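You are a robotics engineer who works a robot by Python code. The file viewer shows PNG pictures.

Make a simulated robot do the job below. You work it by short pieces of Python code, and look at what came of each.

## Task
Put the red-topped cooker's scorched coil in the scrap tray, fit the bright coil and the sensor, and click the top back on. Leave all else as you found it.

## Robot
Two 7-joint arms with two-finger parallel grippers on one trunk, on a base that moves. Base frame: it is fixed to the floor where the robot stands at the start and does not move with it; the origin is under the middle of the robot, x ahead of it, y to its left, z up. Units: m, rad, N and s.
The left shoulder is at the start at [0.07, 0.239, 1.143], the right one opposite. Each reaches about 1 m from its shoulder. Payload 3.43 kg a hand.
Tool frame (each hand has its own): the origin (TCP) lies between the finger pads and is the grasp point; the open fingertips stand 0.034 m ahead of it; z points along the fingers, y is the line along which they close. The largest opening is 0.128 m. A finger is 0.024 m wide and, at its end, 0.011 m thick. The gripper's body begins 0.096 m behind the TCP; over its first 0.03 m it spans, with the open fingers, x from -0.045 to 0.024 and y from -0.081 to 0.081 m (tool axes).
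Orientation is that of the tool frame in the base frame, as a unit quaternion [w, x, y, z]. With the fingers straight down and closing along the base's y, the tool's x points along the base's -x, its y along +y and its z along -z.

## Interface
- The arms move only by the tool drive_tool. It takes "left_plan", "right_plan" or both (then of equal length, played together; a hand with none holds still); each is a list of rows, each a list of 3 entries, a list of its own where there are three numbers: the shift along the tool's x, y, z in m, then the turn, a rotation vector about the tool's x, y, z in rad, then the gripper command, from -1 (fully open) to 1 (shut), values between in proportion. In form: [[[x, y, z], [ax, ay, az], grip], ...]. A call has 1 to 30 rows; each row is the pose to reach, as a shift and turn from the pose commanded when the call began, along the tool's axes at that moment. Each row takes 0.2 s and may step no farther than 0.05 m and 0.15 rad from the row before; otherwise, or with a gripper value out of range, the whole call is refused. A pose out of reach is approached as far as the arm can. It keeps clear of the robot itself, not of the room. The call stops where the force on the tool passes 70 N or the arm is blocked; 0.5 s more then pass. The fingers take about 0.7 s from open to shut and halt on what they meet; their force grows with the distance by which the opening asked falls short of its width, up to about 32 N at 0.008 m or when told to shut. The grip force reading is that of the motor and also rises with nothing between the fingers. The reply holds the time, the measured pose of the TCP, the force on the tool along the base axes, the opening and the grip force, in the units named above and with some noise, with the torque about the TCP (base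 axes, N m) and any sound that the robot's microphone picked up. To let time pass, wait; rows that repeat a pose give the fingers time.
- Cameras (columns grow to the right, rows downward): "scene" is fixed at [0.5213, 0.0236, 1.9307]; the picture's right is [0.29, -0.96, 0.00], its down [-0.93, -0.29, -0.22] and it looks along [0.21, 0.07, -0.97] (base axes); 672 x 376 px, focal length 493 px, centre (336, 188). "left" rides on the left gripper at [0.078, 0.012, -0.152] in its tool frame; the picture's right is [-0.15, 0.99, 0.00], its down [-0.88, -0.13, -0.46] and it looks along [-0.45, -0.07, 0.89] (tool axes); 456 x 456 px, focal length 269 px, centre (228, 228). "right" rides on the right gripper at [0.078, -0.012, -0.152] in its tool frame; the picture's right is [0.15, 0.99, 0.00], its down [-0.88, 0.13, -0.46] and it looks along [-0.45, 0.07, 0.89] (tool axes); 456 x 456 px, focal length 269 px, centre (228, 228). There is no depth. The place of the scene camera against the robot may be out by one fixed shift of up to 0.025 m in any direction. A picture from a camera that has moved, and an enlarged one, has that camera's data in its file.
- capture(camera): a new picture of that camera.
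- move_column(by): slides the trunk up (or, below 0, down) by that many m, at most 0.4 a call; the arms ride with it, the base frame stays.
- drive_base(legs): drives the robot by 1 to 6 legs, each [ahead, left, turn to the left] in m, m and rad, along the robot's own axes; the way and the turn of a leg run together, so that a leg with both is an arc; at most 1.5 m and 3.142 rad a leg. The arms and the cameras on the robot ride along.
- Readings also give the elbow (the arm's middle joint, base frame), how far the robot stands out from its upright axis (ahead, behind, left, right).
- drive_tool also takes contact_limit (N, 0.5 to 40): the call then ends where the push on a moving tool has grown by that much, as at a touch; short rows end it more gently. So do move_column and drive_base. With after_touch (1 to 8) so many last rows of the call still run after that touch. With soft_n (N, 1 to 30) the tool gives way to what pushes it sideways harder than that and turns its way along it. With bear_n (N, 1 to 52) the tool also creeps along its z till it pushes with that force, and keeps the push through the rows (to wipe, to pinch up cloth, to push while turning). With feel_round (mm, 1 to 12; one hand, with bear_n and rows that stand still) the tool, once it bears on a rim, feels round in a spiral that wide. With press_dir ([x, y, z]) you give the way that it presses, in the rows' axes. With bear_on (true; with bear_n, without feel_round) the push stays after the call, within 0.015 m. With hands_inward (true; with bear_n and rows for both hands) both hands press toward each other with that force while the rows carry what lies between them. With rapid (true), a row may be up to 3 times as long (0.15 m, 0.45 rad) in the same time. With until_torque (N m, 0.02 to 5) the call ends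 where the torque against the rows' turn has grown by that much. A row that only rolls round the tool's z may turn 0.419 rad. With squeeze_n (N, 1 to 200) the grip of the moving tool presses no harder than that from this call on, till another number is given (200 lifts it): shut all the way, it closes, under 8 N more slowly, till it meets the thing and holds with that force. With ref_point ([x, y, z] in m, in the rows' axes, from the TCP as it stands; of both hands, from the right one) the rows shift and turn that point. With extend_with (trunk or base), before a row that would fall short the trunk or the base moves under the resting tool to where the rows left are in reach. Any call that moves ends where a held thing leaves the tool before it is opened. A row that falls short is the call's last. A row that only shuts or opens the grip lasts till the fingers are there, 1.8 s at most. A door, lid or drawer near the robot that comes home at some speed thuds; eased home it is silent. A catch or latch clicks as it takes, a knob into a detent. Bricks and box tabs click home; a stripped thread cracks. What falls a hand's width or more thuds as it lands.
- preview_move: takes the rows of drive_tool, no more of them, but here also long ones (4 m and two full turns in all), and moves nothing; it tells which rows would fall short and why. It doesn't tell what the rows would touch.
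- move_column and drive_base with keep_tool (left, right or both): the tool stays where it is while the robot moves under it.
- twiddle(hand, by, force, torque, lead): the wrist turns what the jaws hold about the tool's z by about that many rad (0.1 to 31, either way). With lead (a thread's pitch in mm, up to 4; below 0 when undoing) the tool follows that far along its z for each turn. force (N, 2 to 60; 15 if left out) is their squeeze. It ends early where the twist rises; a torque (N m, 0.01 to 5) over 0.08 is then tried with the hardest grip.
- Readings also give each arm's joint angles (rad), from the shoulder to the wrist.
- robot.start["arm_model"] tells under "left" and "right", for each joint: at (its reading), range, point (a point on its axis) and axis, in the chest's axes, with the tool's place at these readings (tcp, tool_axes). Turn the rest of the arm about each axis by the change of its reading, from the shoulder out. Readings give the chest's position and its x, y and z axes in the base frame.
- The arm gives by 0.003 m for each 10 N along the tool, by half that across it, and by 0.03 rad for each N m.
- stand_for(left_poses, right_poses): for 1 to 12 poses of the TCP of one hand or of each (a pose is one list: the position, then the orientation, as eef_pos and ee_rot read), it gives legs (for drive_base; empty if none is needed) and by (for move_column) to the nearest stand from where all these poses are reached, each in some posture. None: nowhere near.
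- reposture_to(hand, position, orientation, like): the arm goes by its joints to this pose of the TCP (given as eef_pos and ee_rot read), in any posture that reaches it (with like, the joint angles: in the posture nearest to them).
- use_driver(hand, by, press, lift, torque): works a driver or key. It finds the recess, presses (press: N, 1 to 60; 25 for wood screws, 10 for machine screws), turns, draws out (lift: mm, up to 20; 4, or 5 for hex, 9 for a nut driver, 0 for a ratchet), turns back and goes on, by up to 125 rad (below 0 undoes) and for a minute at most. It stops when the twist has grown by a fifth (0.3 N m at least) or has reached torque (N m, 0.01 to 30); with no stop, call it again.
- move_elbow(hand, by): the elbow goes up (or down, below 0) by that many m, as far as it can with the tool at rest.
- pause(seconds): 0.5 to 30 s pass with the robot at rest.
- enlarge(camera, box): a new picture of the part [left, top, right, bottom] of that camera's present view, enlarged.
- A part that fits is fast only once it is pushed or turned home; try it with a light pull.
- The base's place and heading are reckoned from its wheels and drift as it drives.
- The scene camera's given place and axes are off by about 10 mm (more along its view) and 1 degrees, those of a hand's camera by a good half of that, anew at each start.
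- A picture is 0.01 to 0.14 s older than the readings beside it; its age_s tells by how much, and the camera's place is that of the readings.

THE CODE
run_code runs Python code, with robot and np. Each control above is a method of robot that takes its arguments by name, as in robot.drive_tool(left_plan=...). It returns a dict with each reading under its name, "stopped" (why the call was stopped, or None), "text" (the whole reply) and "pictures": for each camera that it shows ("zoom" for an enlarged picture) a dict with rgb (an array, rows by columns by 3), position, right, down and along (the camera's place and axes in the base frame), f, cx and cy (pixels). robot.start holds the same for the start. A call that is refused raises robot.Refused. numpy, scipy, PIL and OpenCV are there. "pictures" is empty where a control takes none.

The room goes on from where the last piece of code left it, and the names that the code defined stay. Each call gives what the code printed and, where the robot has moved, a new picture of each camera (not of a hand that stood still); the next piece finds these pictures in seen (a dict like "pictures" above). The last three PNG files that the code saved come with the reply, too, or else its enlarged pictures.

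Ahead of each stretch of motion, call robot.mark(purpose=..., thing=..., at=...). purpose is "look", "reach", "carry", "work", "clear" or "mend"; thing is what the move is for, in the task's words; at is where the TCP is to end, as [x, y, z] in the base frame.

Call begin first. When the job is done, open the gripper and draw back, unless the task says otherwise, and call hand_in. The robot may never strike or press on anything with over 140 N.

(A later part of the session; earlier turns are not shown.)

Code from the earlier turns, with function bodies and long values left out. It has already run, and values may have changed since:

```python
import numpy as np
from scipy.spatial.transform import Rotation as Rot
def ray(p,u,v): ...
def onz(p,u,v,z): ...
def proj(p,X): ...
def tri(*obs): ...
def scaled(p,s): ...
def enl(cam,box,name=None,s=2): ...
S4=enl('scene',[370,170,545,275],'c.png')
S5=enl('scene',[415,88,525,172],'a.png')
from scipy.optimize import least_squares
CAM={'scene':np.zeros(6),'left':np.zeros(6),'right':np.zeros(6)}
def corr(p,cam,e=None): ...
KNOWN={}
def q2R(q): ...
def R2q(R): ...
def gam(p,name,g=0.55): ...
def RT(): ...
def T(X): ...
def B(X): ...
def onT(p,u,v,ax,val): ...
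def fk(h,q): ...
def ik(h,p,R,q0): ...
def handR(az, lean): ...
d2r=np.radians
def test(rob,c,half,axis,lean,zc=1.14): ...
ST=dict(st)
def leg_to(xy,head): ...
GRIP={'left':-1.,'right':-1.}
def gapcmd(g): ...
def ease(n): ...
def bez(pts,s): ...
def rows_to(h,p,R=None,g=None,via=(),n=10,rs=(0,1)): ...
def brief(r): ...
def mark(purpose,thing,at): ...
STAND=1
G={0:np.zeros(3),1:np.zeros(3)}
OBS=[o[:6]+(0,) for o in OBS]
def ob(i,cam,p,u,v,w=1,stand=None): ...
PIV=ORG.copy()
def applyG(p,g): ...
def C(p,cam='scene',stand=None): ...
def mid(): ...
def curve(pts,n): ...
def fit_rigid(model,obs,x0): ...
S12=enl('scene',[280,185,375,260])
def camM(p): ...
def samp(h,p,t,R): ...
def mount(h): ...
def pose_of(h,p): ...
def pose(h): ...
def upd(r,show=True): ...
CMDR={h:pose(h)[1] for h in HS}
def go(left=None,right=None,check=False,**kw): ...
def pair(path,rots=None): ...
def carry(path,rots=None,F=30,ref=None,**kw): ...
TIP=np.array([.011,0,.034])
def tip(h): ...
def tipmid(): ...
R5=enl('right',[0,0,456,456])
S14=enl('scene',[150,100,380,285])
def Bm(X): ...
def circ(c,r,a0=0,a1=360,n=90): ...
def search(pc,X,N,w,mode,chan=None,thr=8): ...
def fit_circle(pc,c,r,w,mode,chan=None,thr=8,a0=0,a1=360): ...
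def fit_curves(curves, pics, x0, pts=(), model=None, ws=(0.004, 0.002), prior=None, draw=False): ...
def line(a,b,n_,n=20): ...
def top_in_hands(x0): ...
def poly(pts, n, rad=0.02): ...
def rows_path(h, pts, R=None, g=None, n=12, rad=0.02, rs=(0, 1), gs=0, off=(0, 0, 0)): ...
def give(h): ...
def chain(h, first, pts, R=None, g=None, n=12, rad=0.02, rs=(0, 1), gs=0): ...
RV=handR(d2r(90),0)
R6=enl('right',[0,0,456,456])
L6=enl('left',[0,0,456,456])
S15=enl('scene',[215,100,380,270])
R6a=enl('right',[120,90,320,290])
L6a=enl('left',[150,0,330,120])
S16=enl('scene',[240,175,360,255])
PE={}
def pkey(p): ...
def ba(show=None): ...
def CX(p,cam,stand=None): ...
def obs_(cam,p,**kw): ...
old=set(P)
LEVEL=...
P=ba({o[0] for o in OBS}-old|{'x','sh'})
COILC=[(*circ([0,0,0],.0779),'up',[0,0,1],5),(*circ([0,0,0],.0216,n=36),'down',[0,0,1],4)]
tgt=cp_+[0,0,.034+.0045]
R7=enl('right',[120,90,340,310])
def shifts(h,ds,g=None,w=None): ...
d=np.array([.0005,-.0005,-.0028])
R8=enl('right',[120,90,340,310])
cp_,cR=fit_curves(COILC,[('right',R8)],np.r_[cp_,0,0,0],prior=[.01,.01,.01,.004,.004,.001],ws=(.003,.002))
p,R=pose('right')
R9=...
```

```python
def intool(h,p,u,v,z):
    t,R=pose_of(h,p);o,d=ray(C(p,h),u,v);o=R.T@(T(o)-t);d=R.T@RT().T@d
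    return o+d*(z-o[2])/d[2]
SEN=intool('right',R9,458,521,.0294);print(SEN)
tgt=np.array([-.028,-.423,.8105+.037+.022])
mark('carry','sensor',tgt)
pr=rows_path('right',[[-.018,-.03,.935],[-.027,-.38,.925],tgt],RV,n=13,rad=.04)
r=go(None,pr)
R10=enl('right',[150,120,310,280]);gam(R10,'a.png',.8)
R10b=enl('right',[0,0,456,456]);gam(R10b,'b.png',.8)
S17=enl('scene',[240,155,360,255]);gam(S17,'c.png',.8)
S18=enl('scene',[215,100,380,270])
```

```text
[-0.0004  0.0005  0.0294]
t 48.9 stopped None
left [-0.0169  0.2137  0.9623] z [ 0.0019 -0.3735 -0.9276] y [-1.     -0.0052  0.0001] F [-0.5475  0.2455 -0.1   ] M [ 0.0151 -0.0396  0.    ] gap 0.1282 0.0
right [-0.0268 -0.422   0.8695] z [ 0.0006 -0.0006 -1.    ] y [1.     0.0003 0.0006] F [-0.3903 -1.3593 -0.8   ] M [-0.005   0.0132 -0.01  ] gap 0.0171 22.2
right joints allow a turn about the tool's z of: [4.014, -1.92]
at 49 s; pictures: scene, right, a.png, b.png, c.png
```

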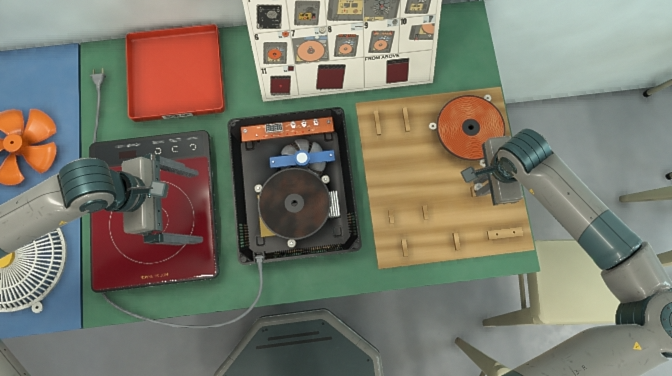

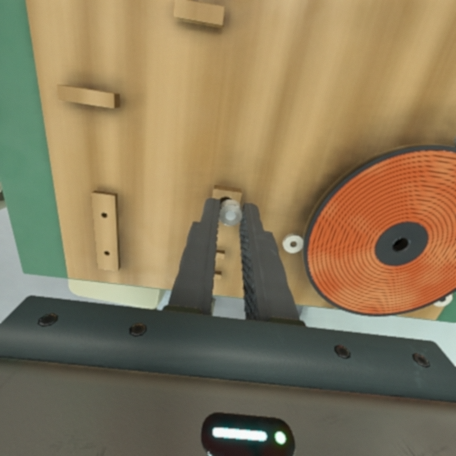

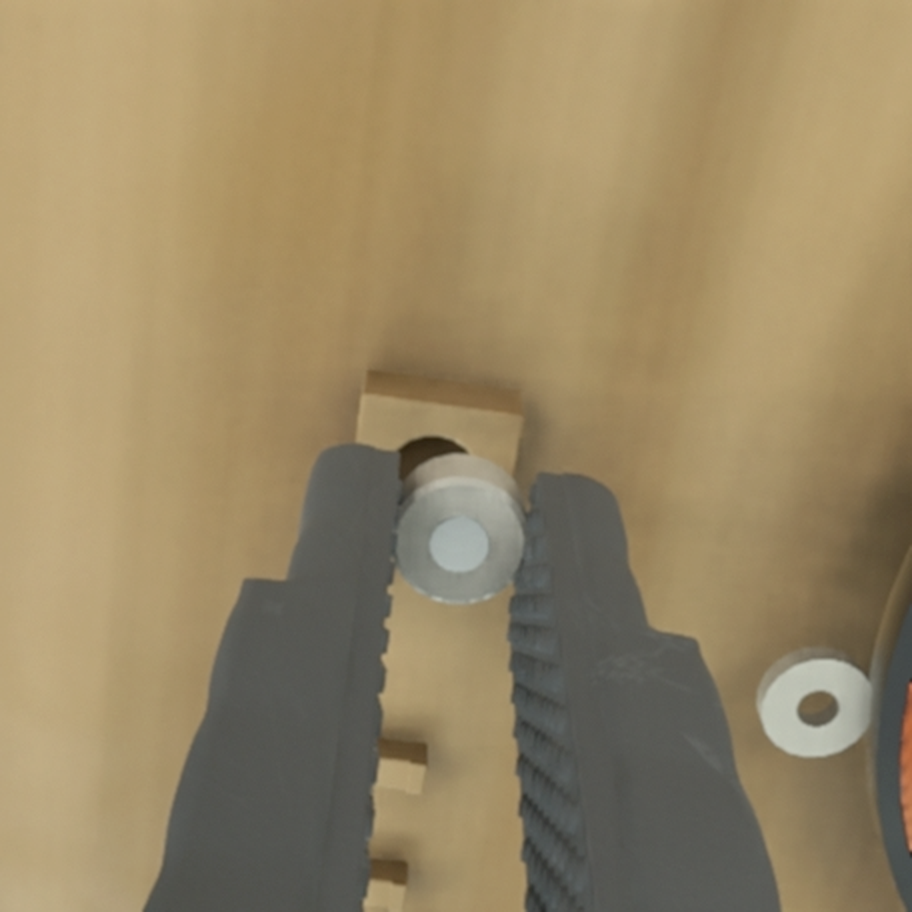

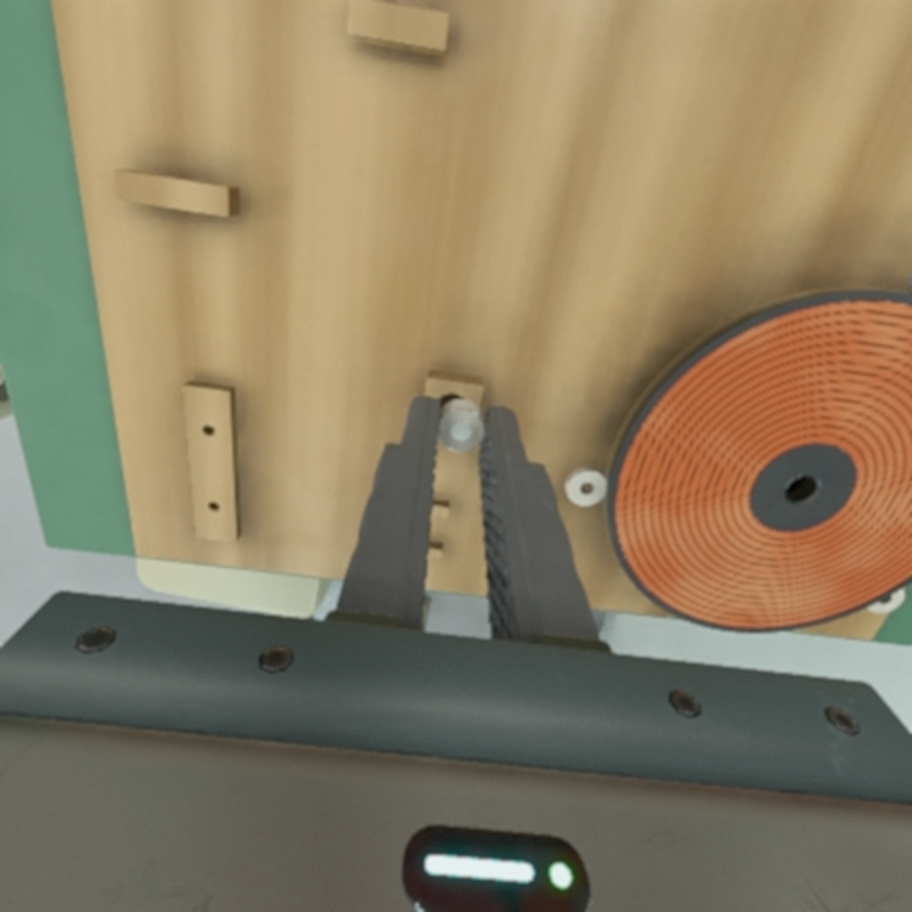

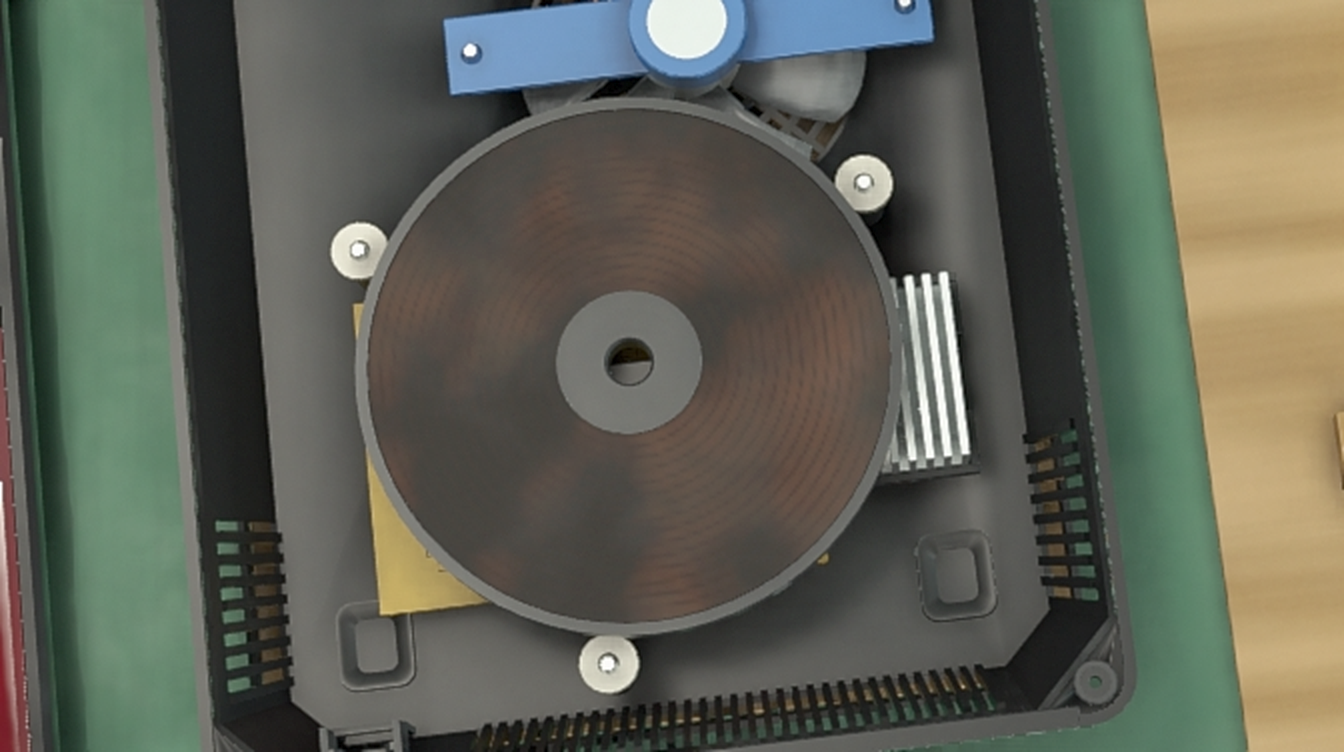

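```python
old=set(P)
obs_('right',R10,h1=(361,393),h2=(522,416),e3=(815,708))
obs_('right',R10b,sc=(208.5,430),sc2=(213.5,506),bc2=(135,556),b2=(173,193),b4=(396,29),nc=(801,488))
obs_('scene',S4,h1=(781,190),h2=(771,119),sc2=(1076.5,446),bc2=(1223,570))
obs_('scene',S5,e3=(795,668),nc=(682.5,352))
obs_('scene',S17,pinL=(359,249),pinB=(607.5,663),brL=(470,50))
LEVEL+=[['h1','h2','sh'],['sc','sc2'],['bc','bc2'],['e1','e3']]
P=ba({o[0] for o in OBS}-old|{'x','sh','e1','sc','pinL','pinB'})
print(PE[pkey(R10)])
pc=CX(R10,'right');zs=T(P['sh'])[2]
print(proj(pc,P['sh']),fit_circle(pc,T(P['sh']),.0068,.002,'up',None,15,a0=60,a1=150))
def in_hand(h,p,X):
    # where X (table axes) lies in the hand's readings, by that picture's own fit
    a_,b_=CX(p,h),C(p,h);return T(b_['position']+camM(b_)@camM(a_).T@(B(X)-a_['position']))
p,R=pose('right');hole=in_hand('right',R10,T(P['sh']));print(hole,hole-(p+R@(SEN+[0,0,.008])))
print('pinR',onT(C(S17),863.5,181.5,2,.851))
```

```text
cost 62.06744186394527 517 {'scene': array([-0.0027,  0.0173, -0.0085, -0.0082,  0.0058, -0.0059]), 'left': array([-0.0055, -0.0053,  0.0055, -0.0001,  0.0012, -0.0028]), 'right': array([-0.0007, -0.0016, -0.0054,  0.0083, -0.0047, -0.0008])} {0: array([-0.0034, -0.002 ,  0.0016]), 1: array([0., 0., 0.])}
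bc2 [-0.1794 -0.5333  0.8004] [0.0012 0.0014 0.0015] [0.3 0.4]
e1 [ 0.136  -0.3429  0.8234] [0.0014 0.001  0.0022] [0.1 0.2]
e3 [ 0.0331 -0.4472  0.8235] [0.0014 0.0012 0.0023] [0.3 0.4]
h1 [-0.0414 -0.4123  0.8089] [0.0011 0.0012 0.0023] [0.9 1.4]
h2 [-0.0174 -0.4126  0.8088] [0.0011 0.0011 0.0023] [0.3 0.5]
nc [ 0.1203 -0.4307  0.8295] [0.0015 0.0011 0.0021] [0.6 0.9]
pinB [-0.105   0.0163  0.8506] [0.0005 0.0006 0.0014] [0.3 0.4 0.5 0.3]
pinL [0.027  0.0785 0.8504] [0.0005 0.0005 0.0015] [2.4 0.5 0.9 1.3]
sc [-0.135 -0.452  0.806] [0.0011 0.0012 0.0016] [0.1 0.2 0.2]
sc2 [-0.135  -0.4922  0.806 ] [0.0011 0.0013 0.0016] [0.1 0.1]
sh [-0.0288 -0.4245  0.8089] [0.0013 0.0012 0.0023] [0. 0.]
x [-0.0005 -0.0003  0.8656] [0.0006 0.0006 0.0013] [0.5 0.6]
[ 0.0008 -0.0008 -0.0002  0.0009  0.0004  0.0008]
[433.8935 479.3362] (array([-0.0291, -0.4248,  0.0071]), 90, 2.7437662909987268e-05)
[-0.0296 -0.4257  0.8091] [-0.0033 -0.0033 -0.023 ]
pinR [ 0.0301 -0.0743  0.851 ]
at 49 s; pictures: none, as the robot has not moved
```

```python
d=np.array([-.0035,-.0033,0])
mark('carry','sensor',pose('right')[0]+d+[0,0,-.023])
r=go(None,shifts('right',[d*.7+[0,0,-.003],d+[0,0,-.007],d+[0,0,-.011],d+[0,0,-.014],d+[0,0,-.017],d+[0,0,-.02],d+[0,0,-.022],d+[0,0,-.024]]),contact_limit=2.5)
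R11=enl('right',[150,120,310,280]);gam(R11,'a.png',.8)
S19=enl('scene',[450,165,530,215]);gam(S19,'b.png',.8)
print(pose('right')[0]+pose('right')[1]@(SEN+[0,0,.008])-hole)
```

```text
t 50.6 stopped stopped in row 6 (right hand): the force on the tool changed by as much as was asked; the commanded pose now lies on the row's line, as far along as the tool got
left [-0.0169  0.2137  0.9623] z [ 0.0017 -0.3734 -0.9277] y [-1.     -0.0051  0.0002] F [-0.5381  0.0221 -0.6   ] M [-0.0346 -0.0283  0.01  ] gap 0.1282 0.1
right [-0.0313 -0.4241  0.8562] z [ 0.0036  0.0012 -1.    ] y [1.     0.0003 0.0036] F [ 0.8842  0.2611 -0.7   ] M [ 0.016 -0.062  0.   ] gap 0.0171 21.7
right joints allow a turn about the tool's z of: [4.014, -1.92]
stopped in row 6 (right hand): the force on the tool changed by as much as was asked; the commanded pose now lies on the row's line, as far along as the tool got
[-0.0011  0.0013  0.0097]
at 51 s; pictures: scene, right, a.png, b.png
```

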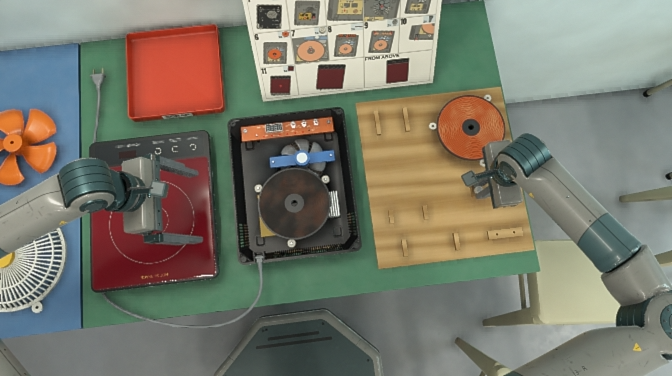

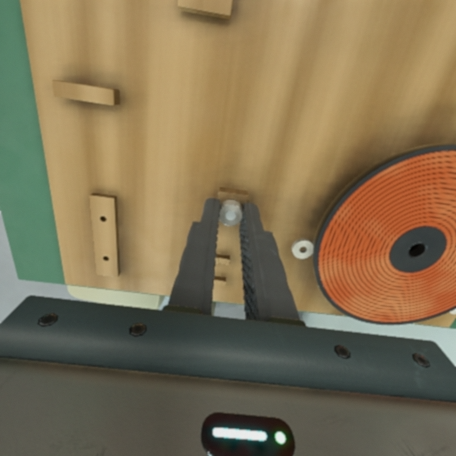

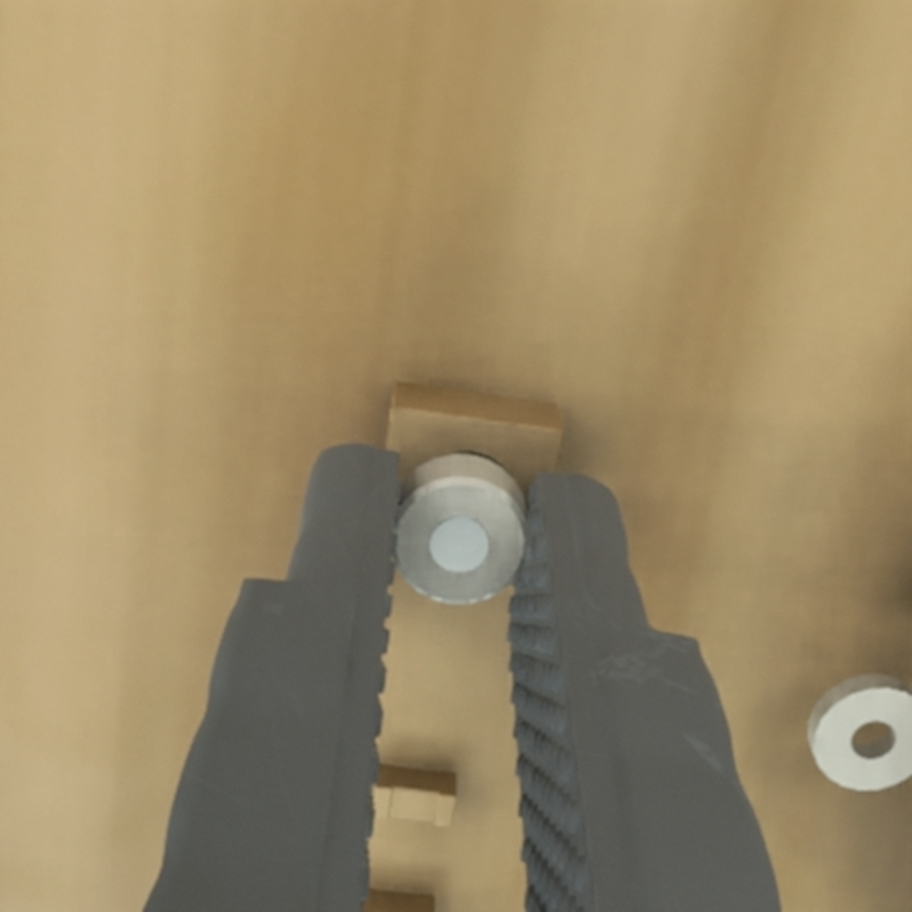

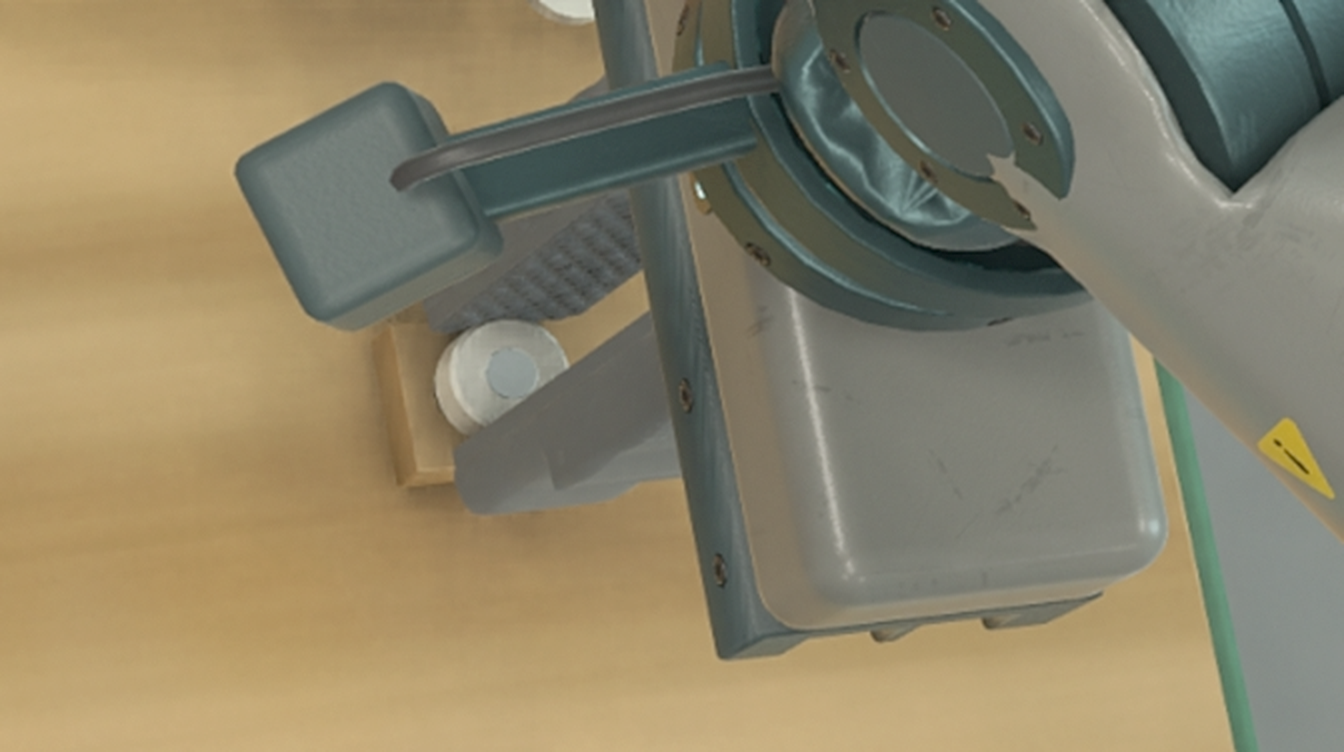

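```python
def shift_of(h,p,**kw):
    # shift of known points as this picture sees them
    pc=C(p,h)
    f=lambda d:np.concatenate([(proj(pc,B(T(P[k])+d))-uv)/p['f']*269 for k,uv in kw.items()])
    s=least_squares(f,np.zeros(3),x_scale=.001);print('res',np.round(s.fun,2));return s.x
R11b=enl('right',[0,0,456,456]);gam(R11b,'a.png',.8)
d=shift_of('right',R11,h1=(391,404),h2=(562,428),e3=(872,740));print(d)
p,R=pose('right');hole=np.array([-.0291,-.4248,zs]);print(hole+d-(p+R@(SEN+[0,0,.008])))
print(fit_circle(C(R11,'right'),hole+d,.0071,.001,'up',None,15,a0=60,a1=100))
print('scene',onT(C(S19),511,372,2,zs+.0177)-hole)
```

```text
res [ 0.02 -0.16 -0.11  0.25  0.1  -0.1 ]
[-0.0008  0.0005  0.0012]
[ 0.0008  0.0001 -0.0087]
(array([-0.0311, -0.4337,  0.0168]), 48, 1.448987866276008e-05)
scene [-0.0013  0.0008  0.0177]
at 51 s; pictures: a.png
```

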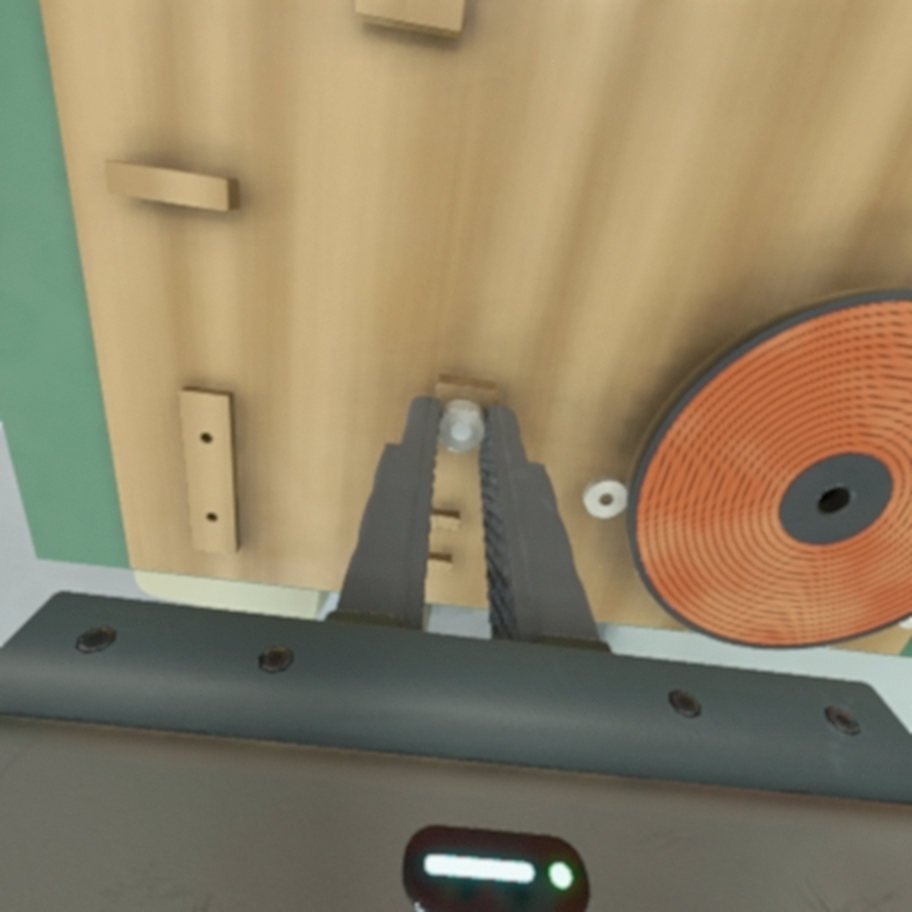

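```python
d=np.array([.0011,-.0004,0])
mark('carry','sensor',pose('right')[0]+d+[0,0,-.009])
r=go(None,shifts('right',[d,d+[0,0,-.002],d+[0,0,-.004],d+[0,0,-.006],d+[0,0,-.008],d+[0,0,-.0095]]),contact_limit=4)
R11=enl('right',[150,120,310,280]);gam(R11,'a.png',.8)
S19=enl('scene',[450,165,530,215]);gam(S19,'b.png',.8)
print(pose('right')[0]+pose('right')[1]@(SEN+[0,0,.008])-hole)
```

```text
t 52.7 stopped stopped in row 6 (right hand): the force on the tool changed by as much as was asked; the commanded pose now lies on the row's line, as far along as the tool got
left [-0.0169  0.2139  0.9622] z [ 0.0017 -0.3735 -0.9276] y [-1.     -0.0051  0.0002] F [ 0.0471 -1.117   1.4   ] M [-0.0205 -0.0456  0.01  ] gap 0.1282 0.1
right [-0.0295 -0.4256  0.8498] z [ 0.0028  0.0017 -1.    ] y [1.     0.0004 0.0028] F [-0.0283  0.6702  1.2   ] M [0.0082 0.0182 0.    ] gap 0.0171 22.6
right joints allow a turn about the tool's z of: [4.014, -1.92]
stopped in row 6 (right hand): the force on the tool changed by as much as was asked; the commanded pose now lies on the row's line, as far along as the tool got
[ 0.0002 -0.0011  0.0036]
at 53 s; pictures: scene, right, a.png, b.png
```

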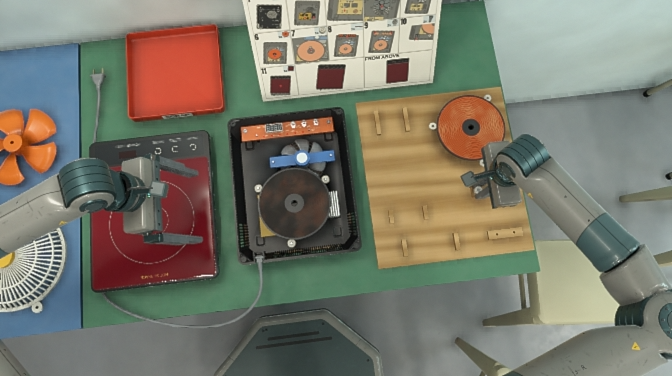

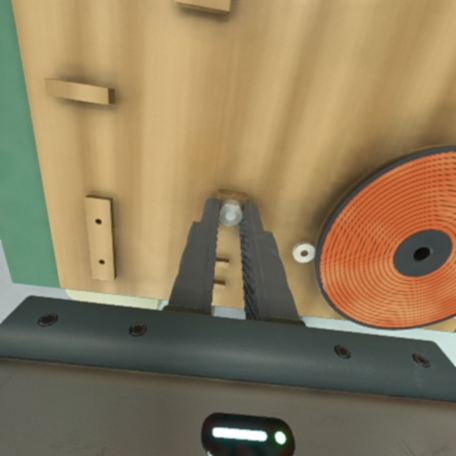

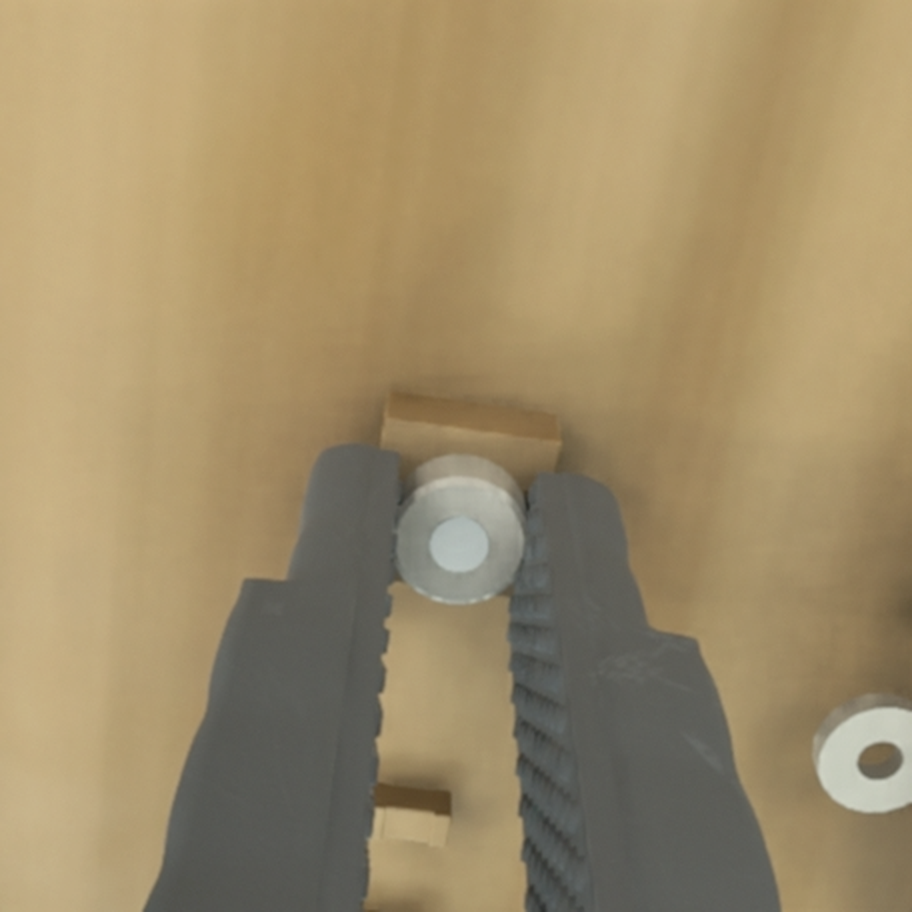

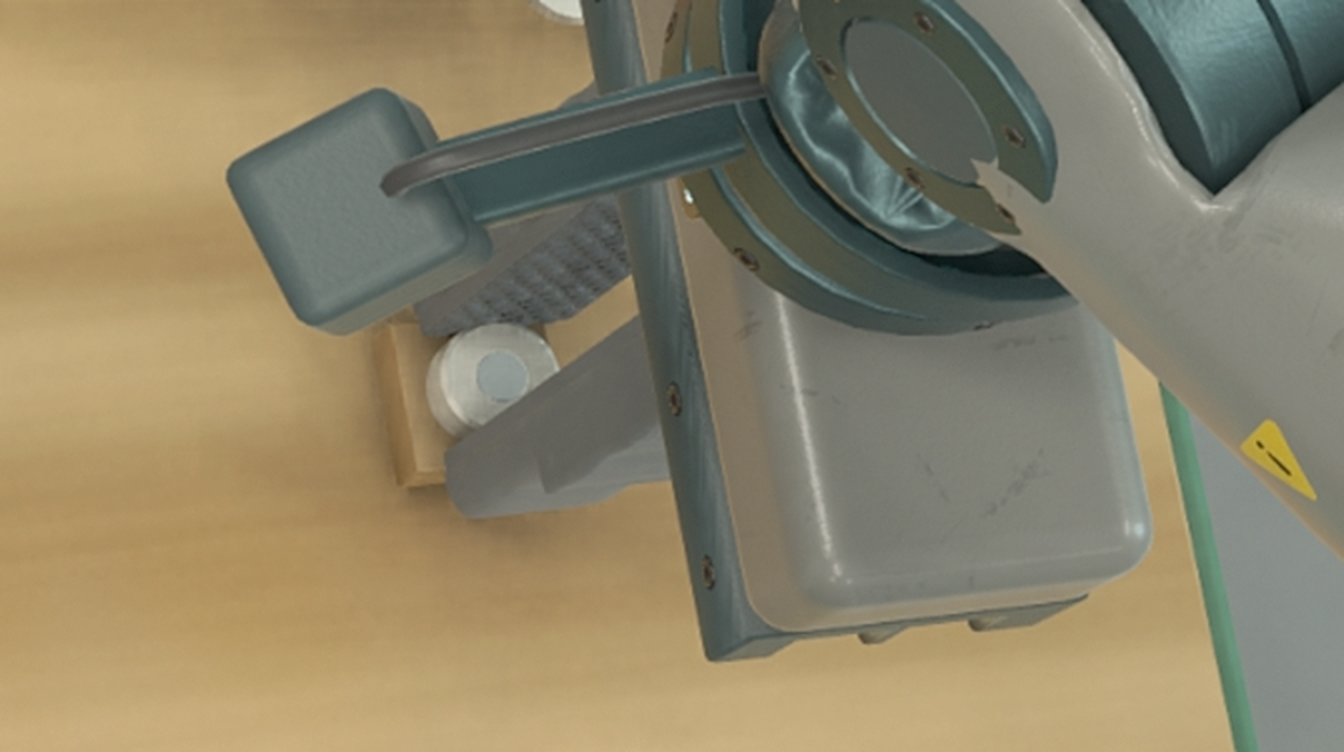

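```python
GAPC=.094;RCOIL=.0818;RAD=np.sqrt(RCOIL**2-(GAPC/2)**2);print(RAD)
def coil_pose(h,c,alpha,out=0,dz=-.005,lean=15):
    a=d2r(alpha+(0 if h=='left' else 180));R=handR(a+np.pi,d2r(lean))
    return np.array(c)+(RAD+out)*np.array([np.cos(a),np.sin(a),0])+[0,0,dz]-R@TIP,R
CC=np.array([-.0168,.0014,.8503]);AL=68
HOLD_POSE=pose('right')
gl,gr=coil_pose('left',CC,AL,.012,.02),coil_pose('right',CC,AL,.012,.02)
mark('clear','sensor',pose('right')[0]+[0,0,.06])
r=go(None,shifts('right',[[0,0,0]],gapcmd(.034)))
pR=pose('right')[0]
pr=rows_path('right',[pR+[0,0,.085],gr[0]+[0,-.04,.035],gr[0]],gr[1],gapcmd(GAPC),n=14,rad=.04,rs=(.15,1),gs=.2)
pl=rows_path('left',[gl[0]+[0,.02,.03],gl[0]],gl[1],gapcmd(GAPC),n=14,rad=.04)
go(pl,pr,check=True)
mark('reach','scorched coil',gr[0])
r=go(pl,pr,squeeze_n=200)
def coil_in_hands(c,curves=None,save=True):
    out={}
    for h,n in(('left','a.png'),('right','b.png')):
        p=enl(h,[0,0,456,456])
        if save: gam(p,n,.8)
        a_,b_=fit_curves(curves or COILC,[(h,p)],np.r_[c,0,0,0],prior=[.01,.01,.01,.01,.01,.001],ws=(.004,.003,.002))
        t,R=pose(h);g=ST[h+'_finger_gap']/2;q=[t+R@[.011,y,.034]-a_ for y in(-g,g)]
        print(h,'tips r,z',[(round(float(np.hypot(*v[:2])),4),round(float(v[2]),4)) for v in q]);out[h]=(a_,p)
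    return out
cs=coil_in_hands(CC)
S19=enl('scene',[450,165,530,215]);gam(S19,'c.png',.8)
```

```text
0.0669495332321294
t 53.2 stopped None
left [-0.0168  0.2136  0.9624] z [ 0.0018 -0.3732 -0.9277] y [-1.     -0.0048 -0.0001] F [ 0.5066 -0.3367 -0.5   ] M [-0.0019  0.0447 -0.01  ] gap 0.1282 0.1
right [-0.0295 -0.4255  0.8495] z [ 0.0017  0.0026 -1.    ] y [1.     0.0002 0.0017] F [-0.0692  0.579   0.6   ] M [-0.0214 -0.0233  0.02  ] gap 0.0344 0.1
right joints allow a turn about the tool's z of: [4.014, -1.92]
every row is in reach
t 56.8 stopped None
left [0.0215 0.0916 0.8992] z [-0.0989 -0.2408 -0.9655] y [-0.9272  0.3746  0.0015] F [ 0.428   0.4657 -0.3   ] M [0. 0. 0.] gap 0.0941 0.0
right [-0.0534 -0.0899  0.8991] z [ 0.0939  0.2391 -0.9664] y [ 0.9284 -0.3715 -0.0016] F [ 0.9407 -1.0794  0.6   ] M [ 0.0091 -0.0041  0.03  ] gap 0.0939 0.1
left joints allow a turn about the tool's z of: [2.269, -3.665]
right joints allow a turn about the tool's z of: [2.793, -3.142]
fit [-0.0156  0.0011  0.8505 -0.0026  0.0003  0.    ] sd [0.0001 0.0001 0.0002 0.0059 0.0053 0.001 ] [(103, 0.14)]
left tips r,z [(0.0916, 0.0186), (0.0911, 0.0187)]
fit [-0.0163 -0.0003  0.852   0.0022 -0.0005  0.    ] sd [0.0001 0.0001 0.0002 0.0061 0.0048 0.001 ] [(104, 0.12)]
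right tips r,z [(0.0913, 0.0172), (0.0901, 0.017)]
at 57 s; pictures: scene, right, left, a.png, b.png, c.png
```

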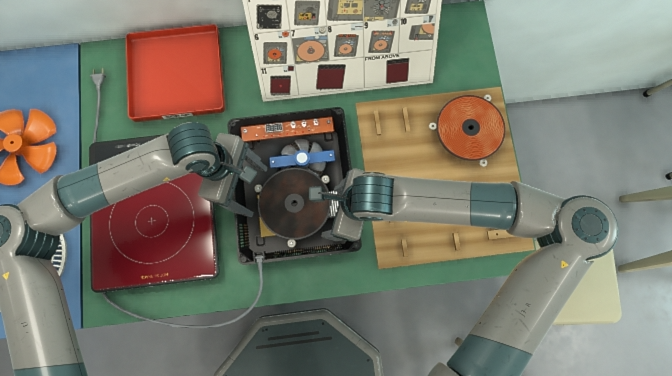

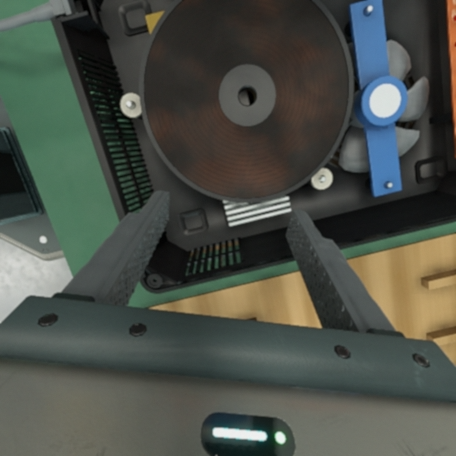

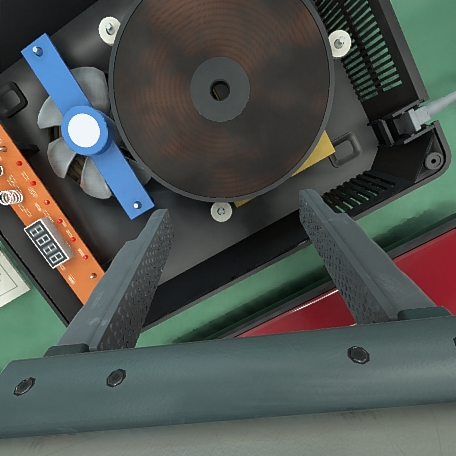

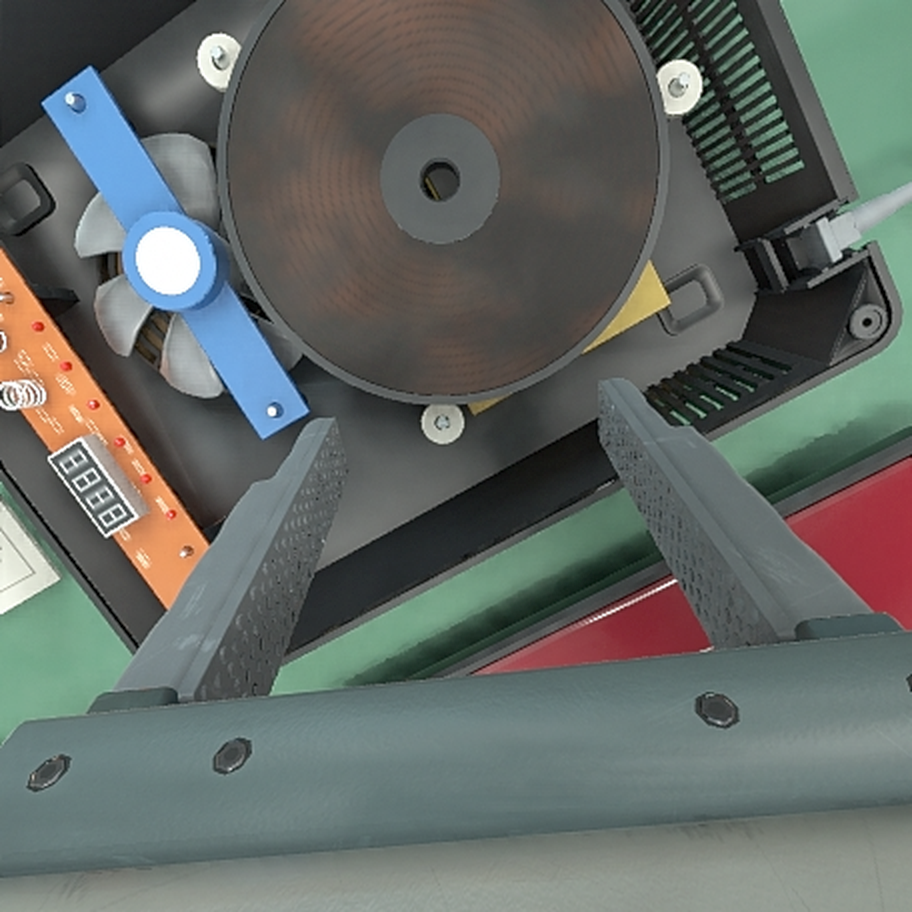

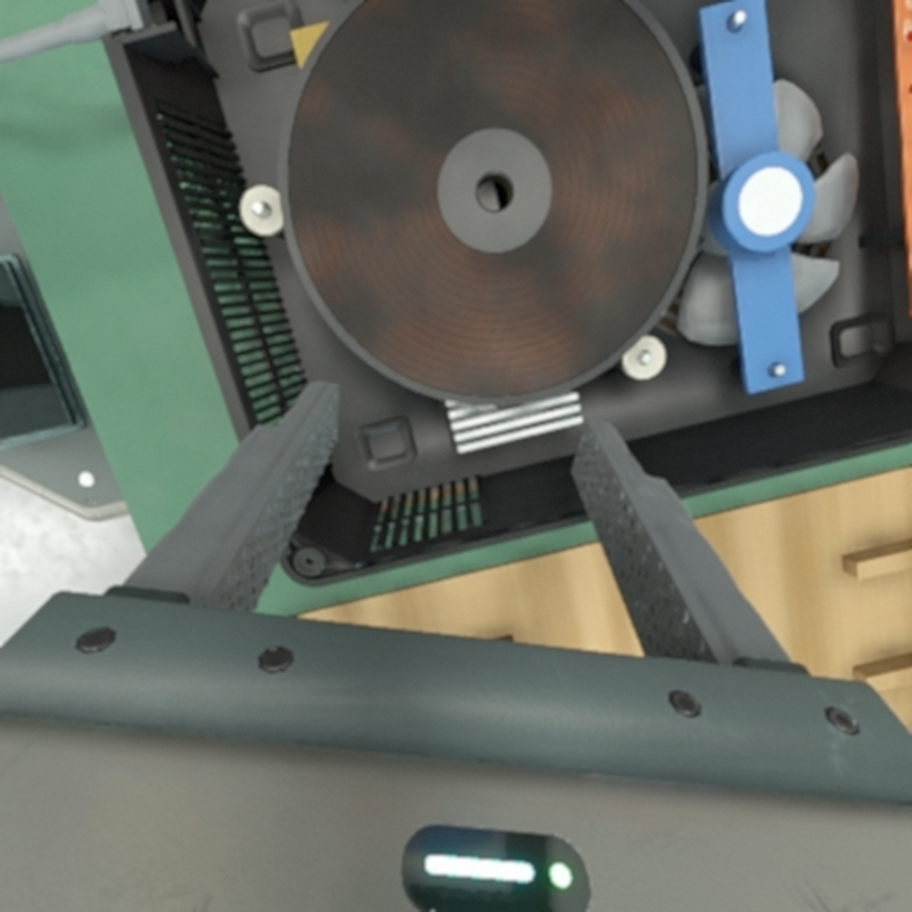

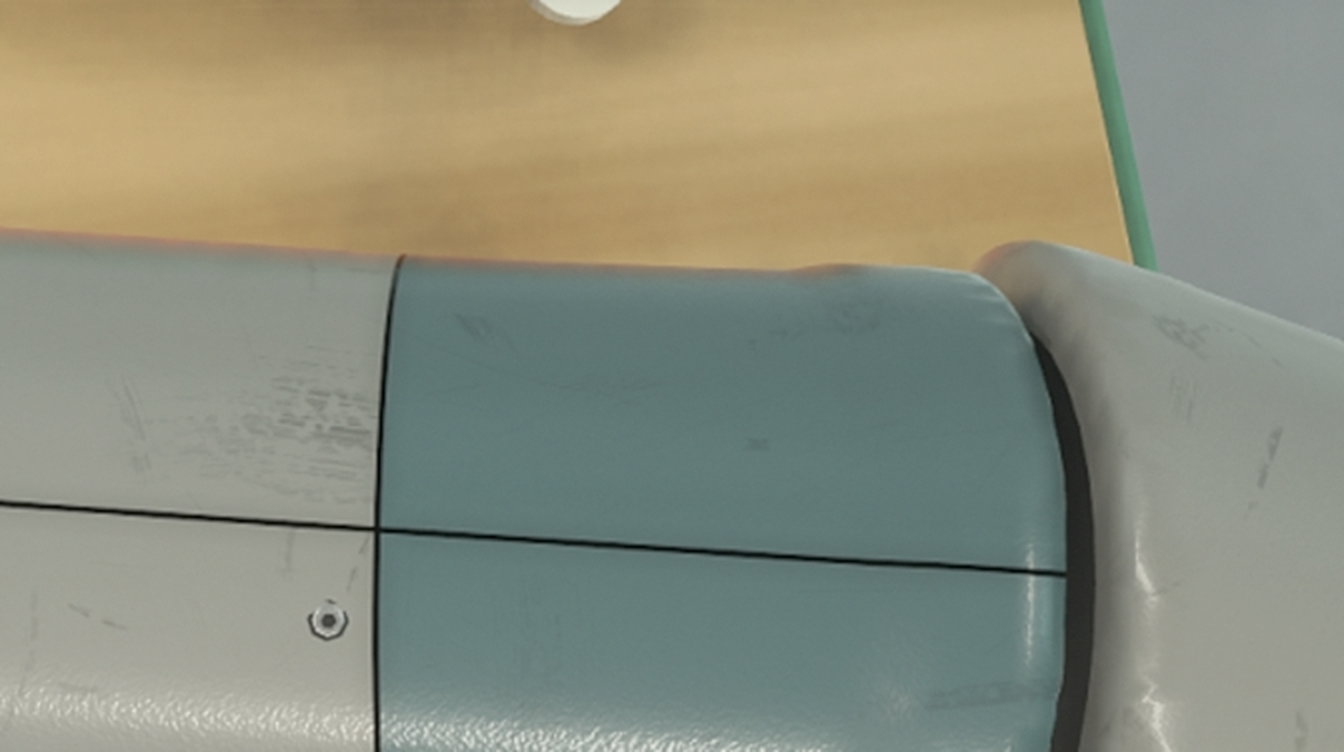

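```python
PRE=cs
gl,gr=coil_pose('left',cs['left'][0],AL,.0035,-.005),coil_pose('right',cs['right'][0],AL,.0035,-.0045)
mark('reach','scorched coil',gr[0])
r=go(rows_path('left',[gl[0]+[0,0,.012],gl[0]],gl[1],n=5),rows_path('right',[gr[0]+[0,0,.012],gr[0]],gr[1],n=5))
r=carry([[0,0,0]]*4,F=18)
cs=coil_in_hands(CC)
```

```text
t 59.1 stopped None
left [0.0146 0.0867 0.8762] z [-0.1001 -0.2426 -0.9649] y [-0.9277  0.3734  0.0024] F [ 0.1698 -0.8433 -0.1   ] M [-0.0264 -0.0101  0.02  ] gap 0.0941 0.2
right [-0.0512 -0.0839  0.8769] z [ 0.1027  0.2358 -0.9664] y [ 0.9251 -0.3796  0.0057] F [0.063  0.6293 0.4   ] M [ 0.0274 -0.0123 -0.04  ] gap 0.0939 0.0
left joints allow a turn about the tool's z of: [2.269, -3.491]
right joints allow a turn about the tool's z of: [2.793, -3.142]
t 60.4 stopped None
left [0.0141 0.0796 0.8763] z [-0.0917 -0.2184 -0.9715] y [-0.9273  0.3743  0.0034] F [ 7.5217 17.9979  2.1   ] M [ 0.5997 -0.1045 -0.22  ] gap 0.0948 2.8
right [-0.0485 -0.0744  0.8771] z [ 0.0904  0.2154 -0.9723] y [ 0.925  -0.3801  0.0018] F [ -7.3834 -19.1558   2.9   ] M [-0.51    0.2068  0.01  ] gap 0.0949 2.7
left joints allow a turn about the tool's z of: [2.269, -3.491]
right joints allow a turn about the tool's z of: [2.793, -3.142]
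fit [-0.0166  0.0021  0.851  -0.0015  0.0014 -0.    ] sd [0.0001 0.0001 0.0002 0.005  0.0046 0.001 ] [(103, 0.13)]
left tips r,z [(0.0797, -0.0053), (0.0806, -0.005)]
fit [-0.0173  0.0007  0.8506  0.0014 -0.0023  0.    ] sd [0.0001 0.0001 0.0002 0.0053 0.0044 0.001 ] [(103, 0.14)]
right tips r,z [(0.0788, -0.0041), (0.0784, -0.0039)]
at 60 s; pictures: scene, right, left, a.png, b.png
```

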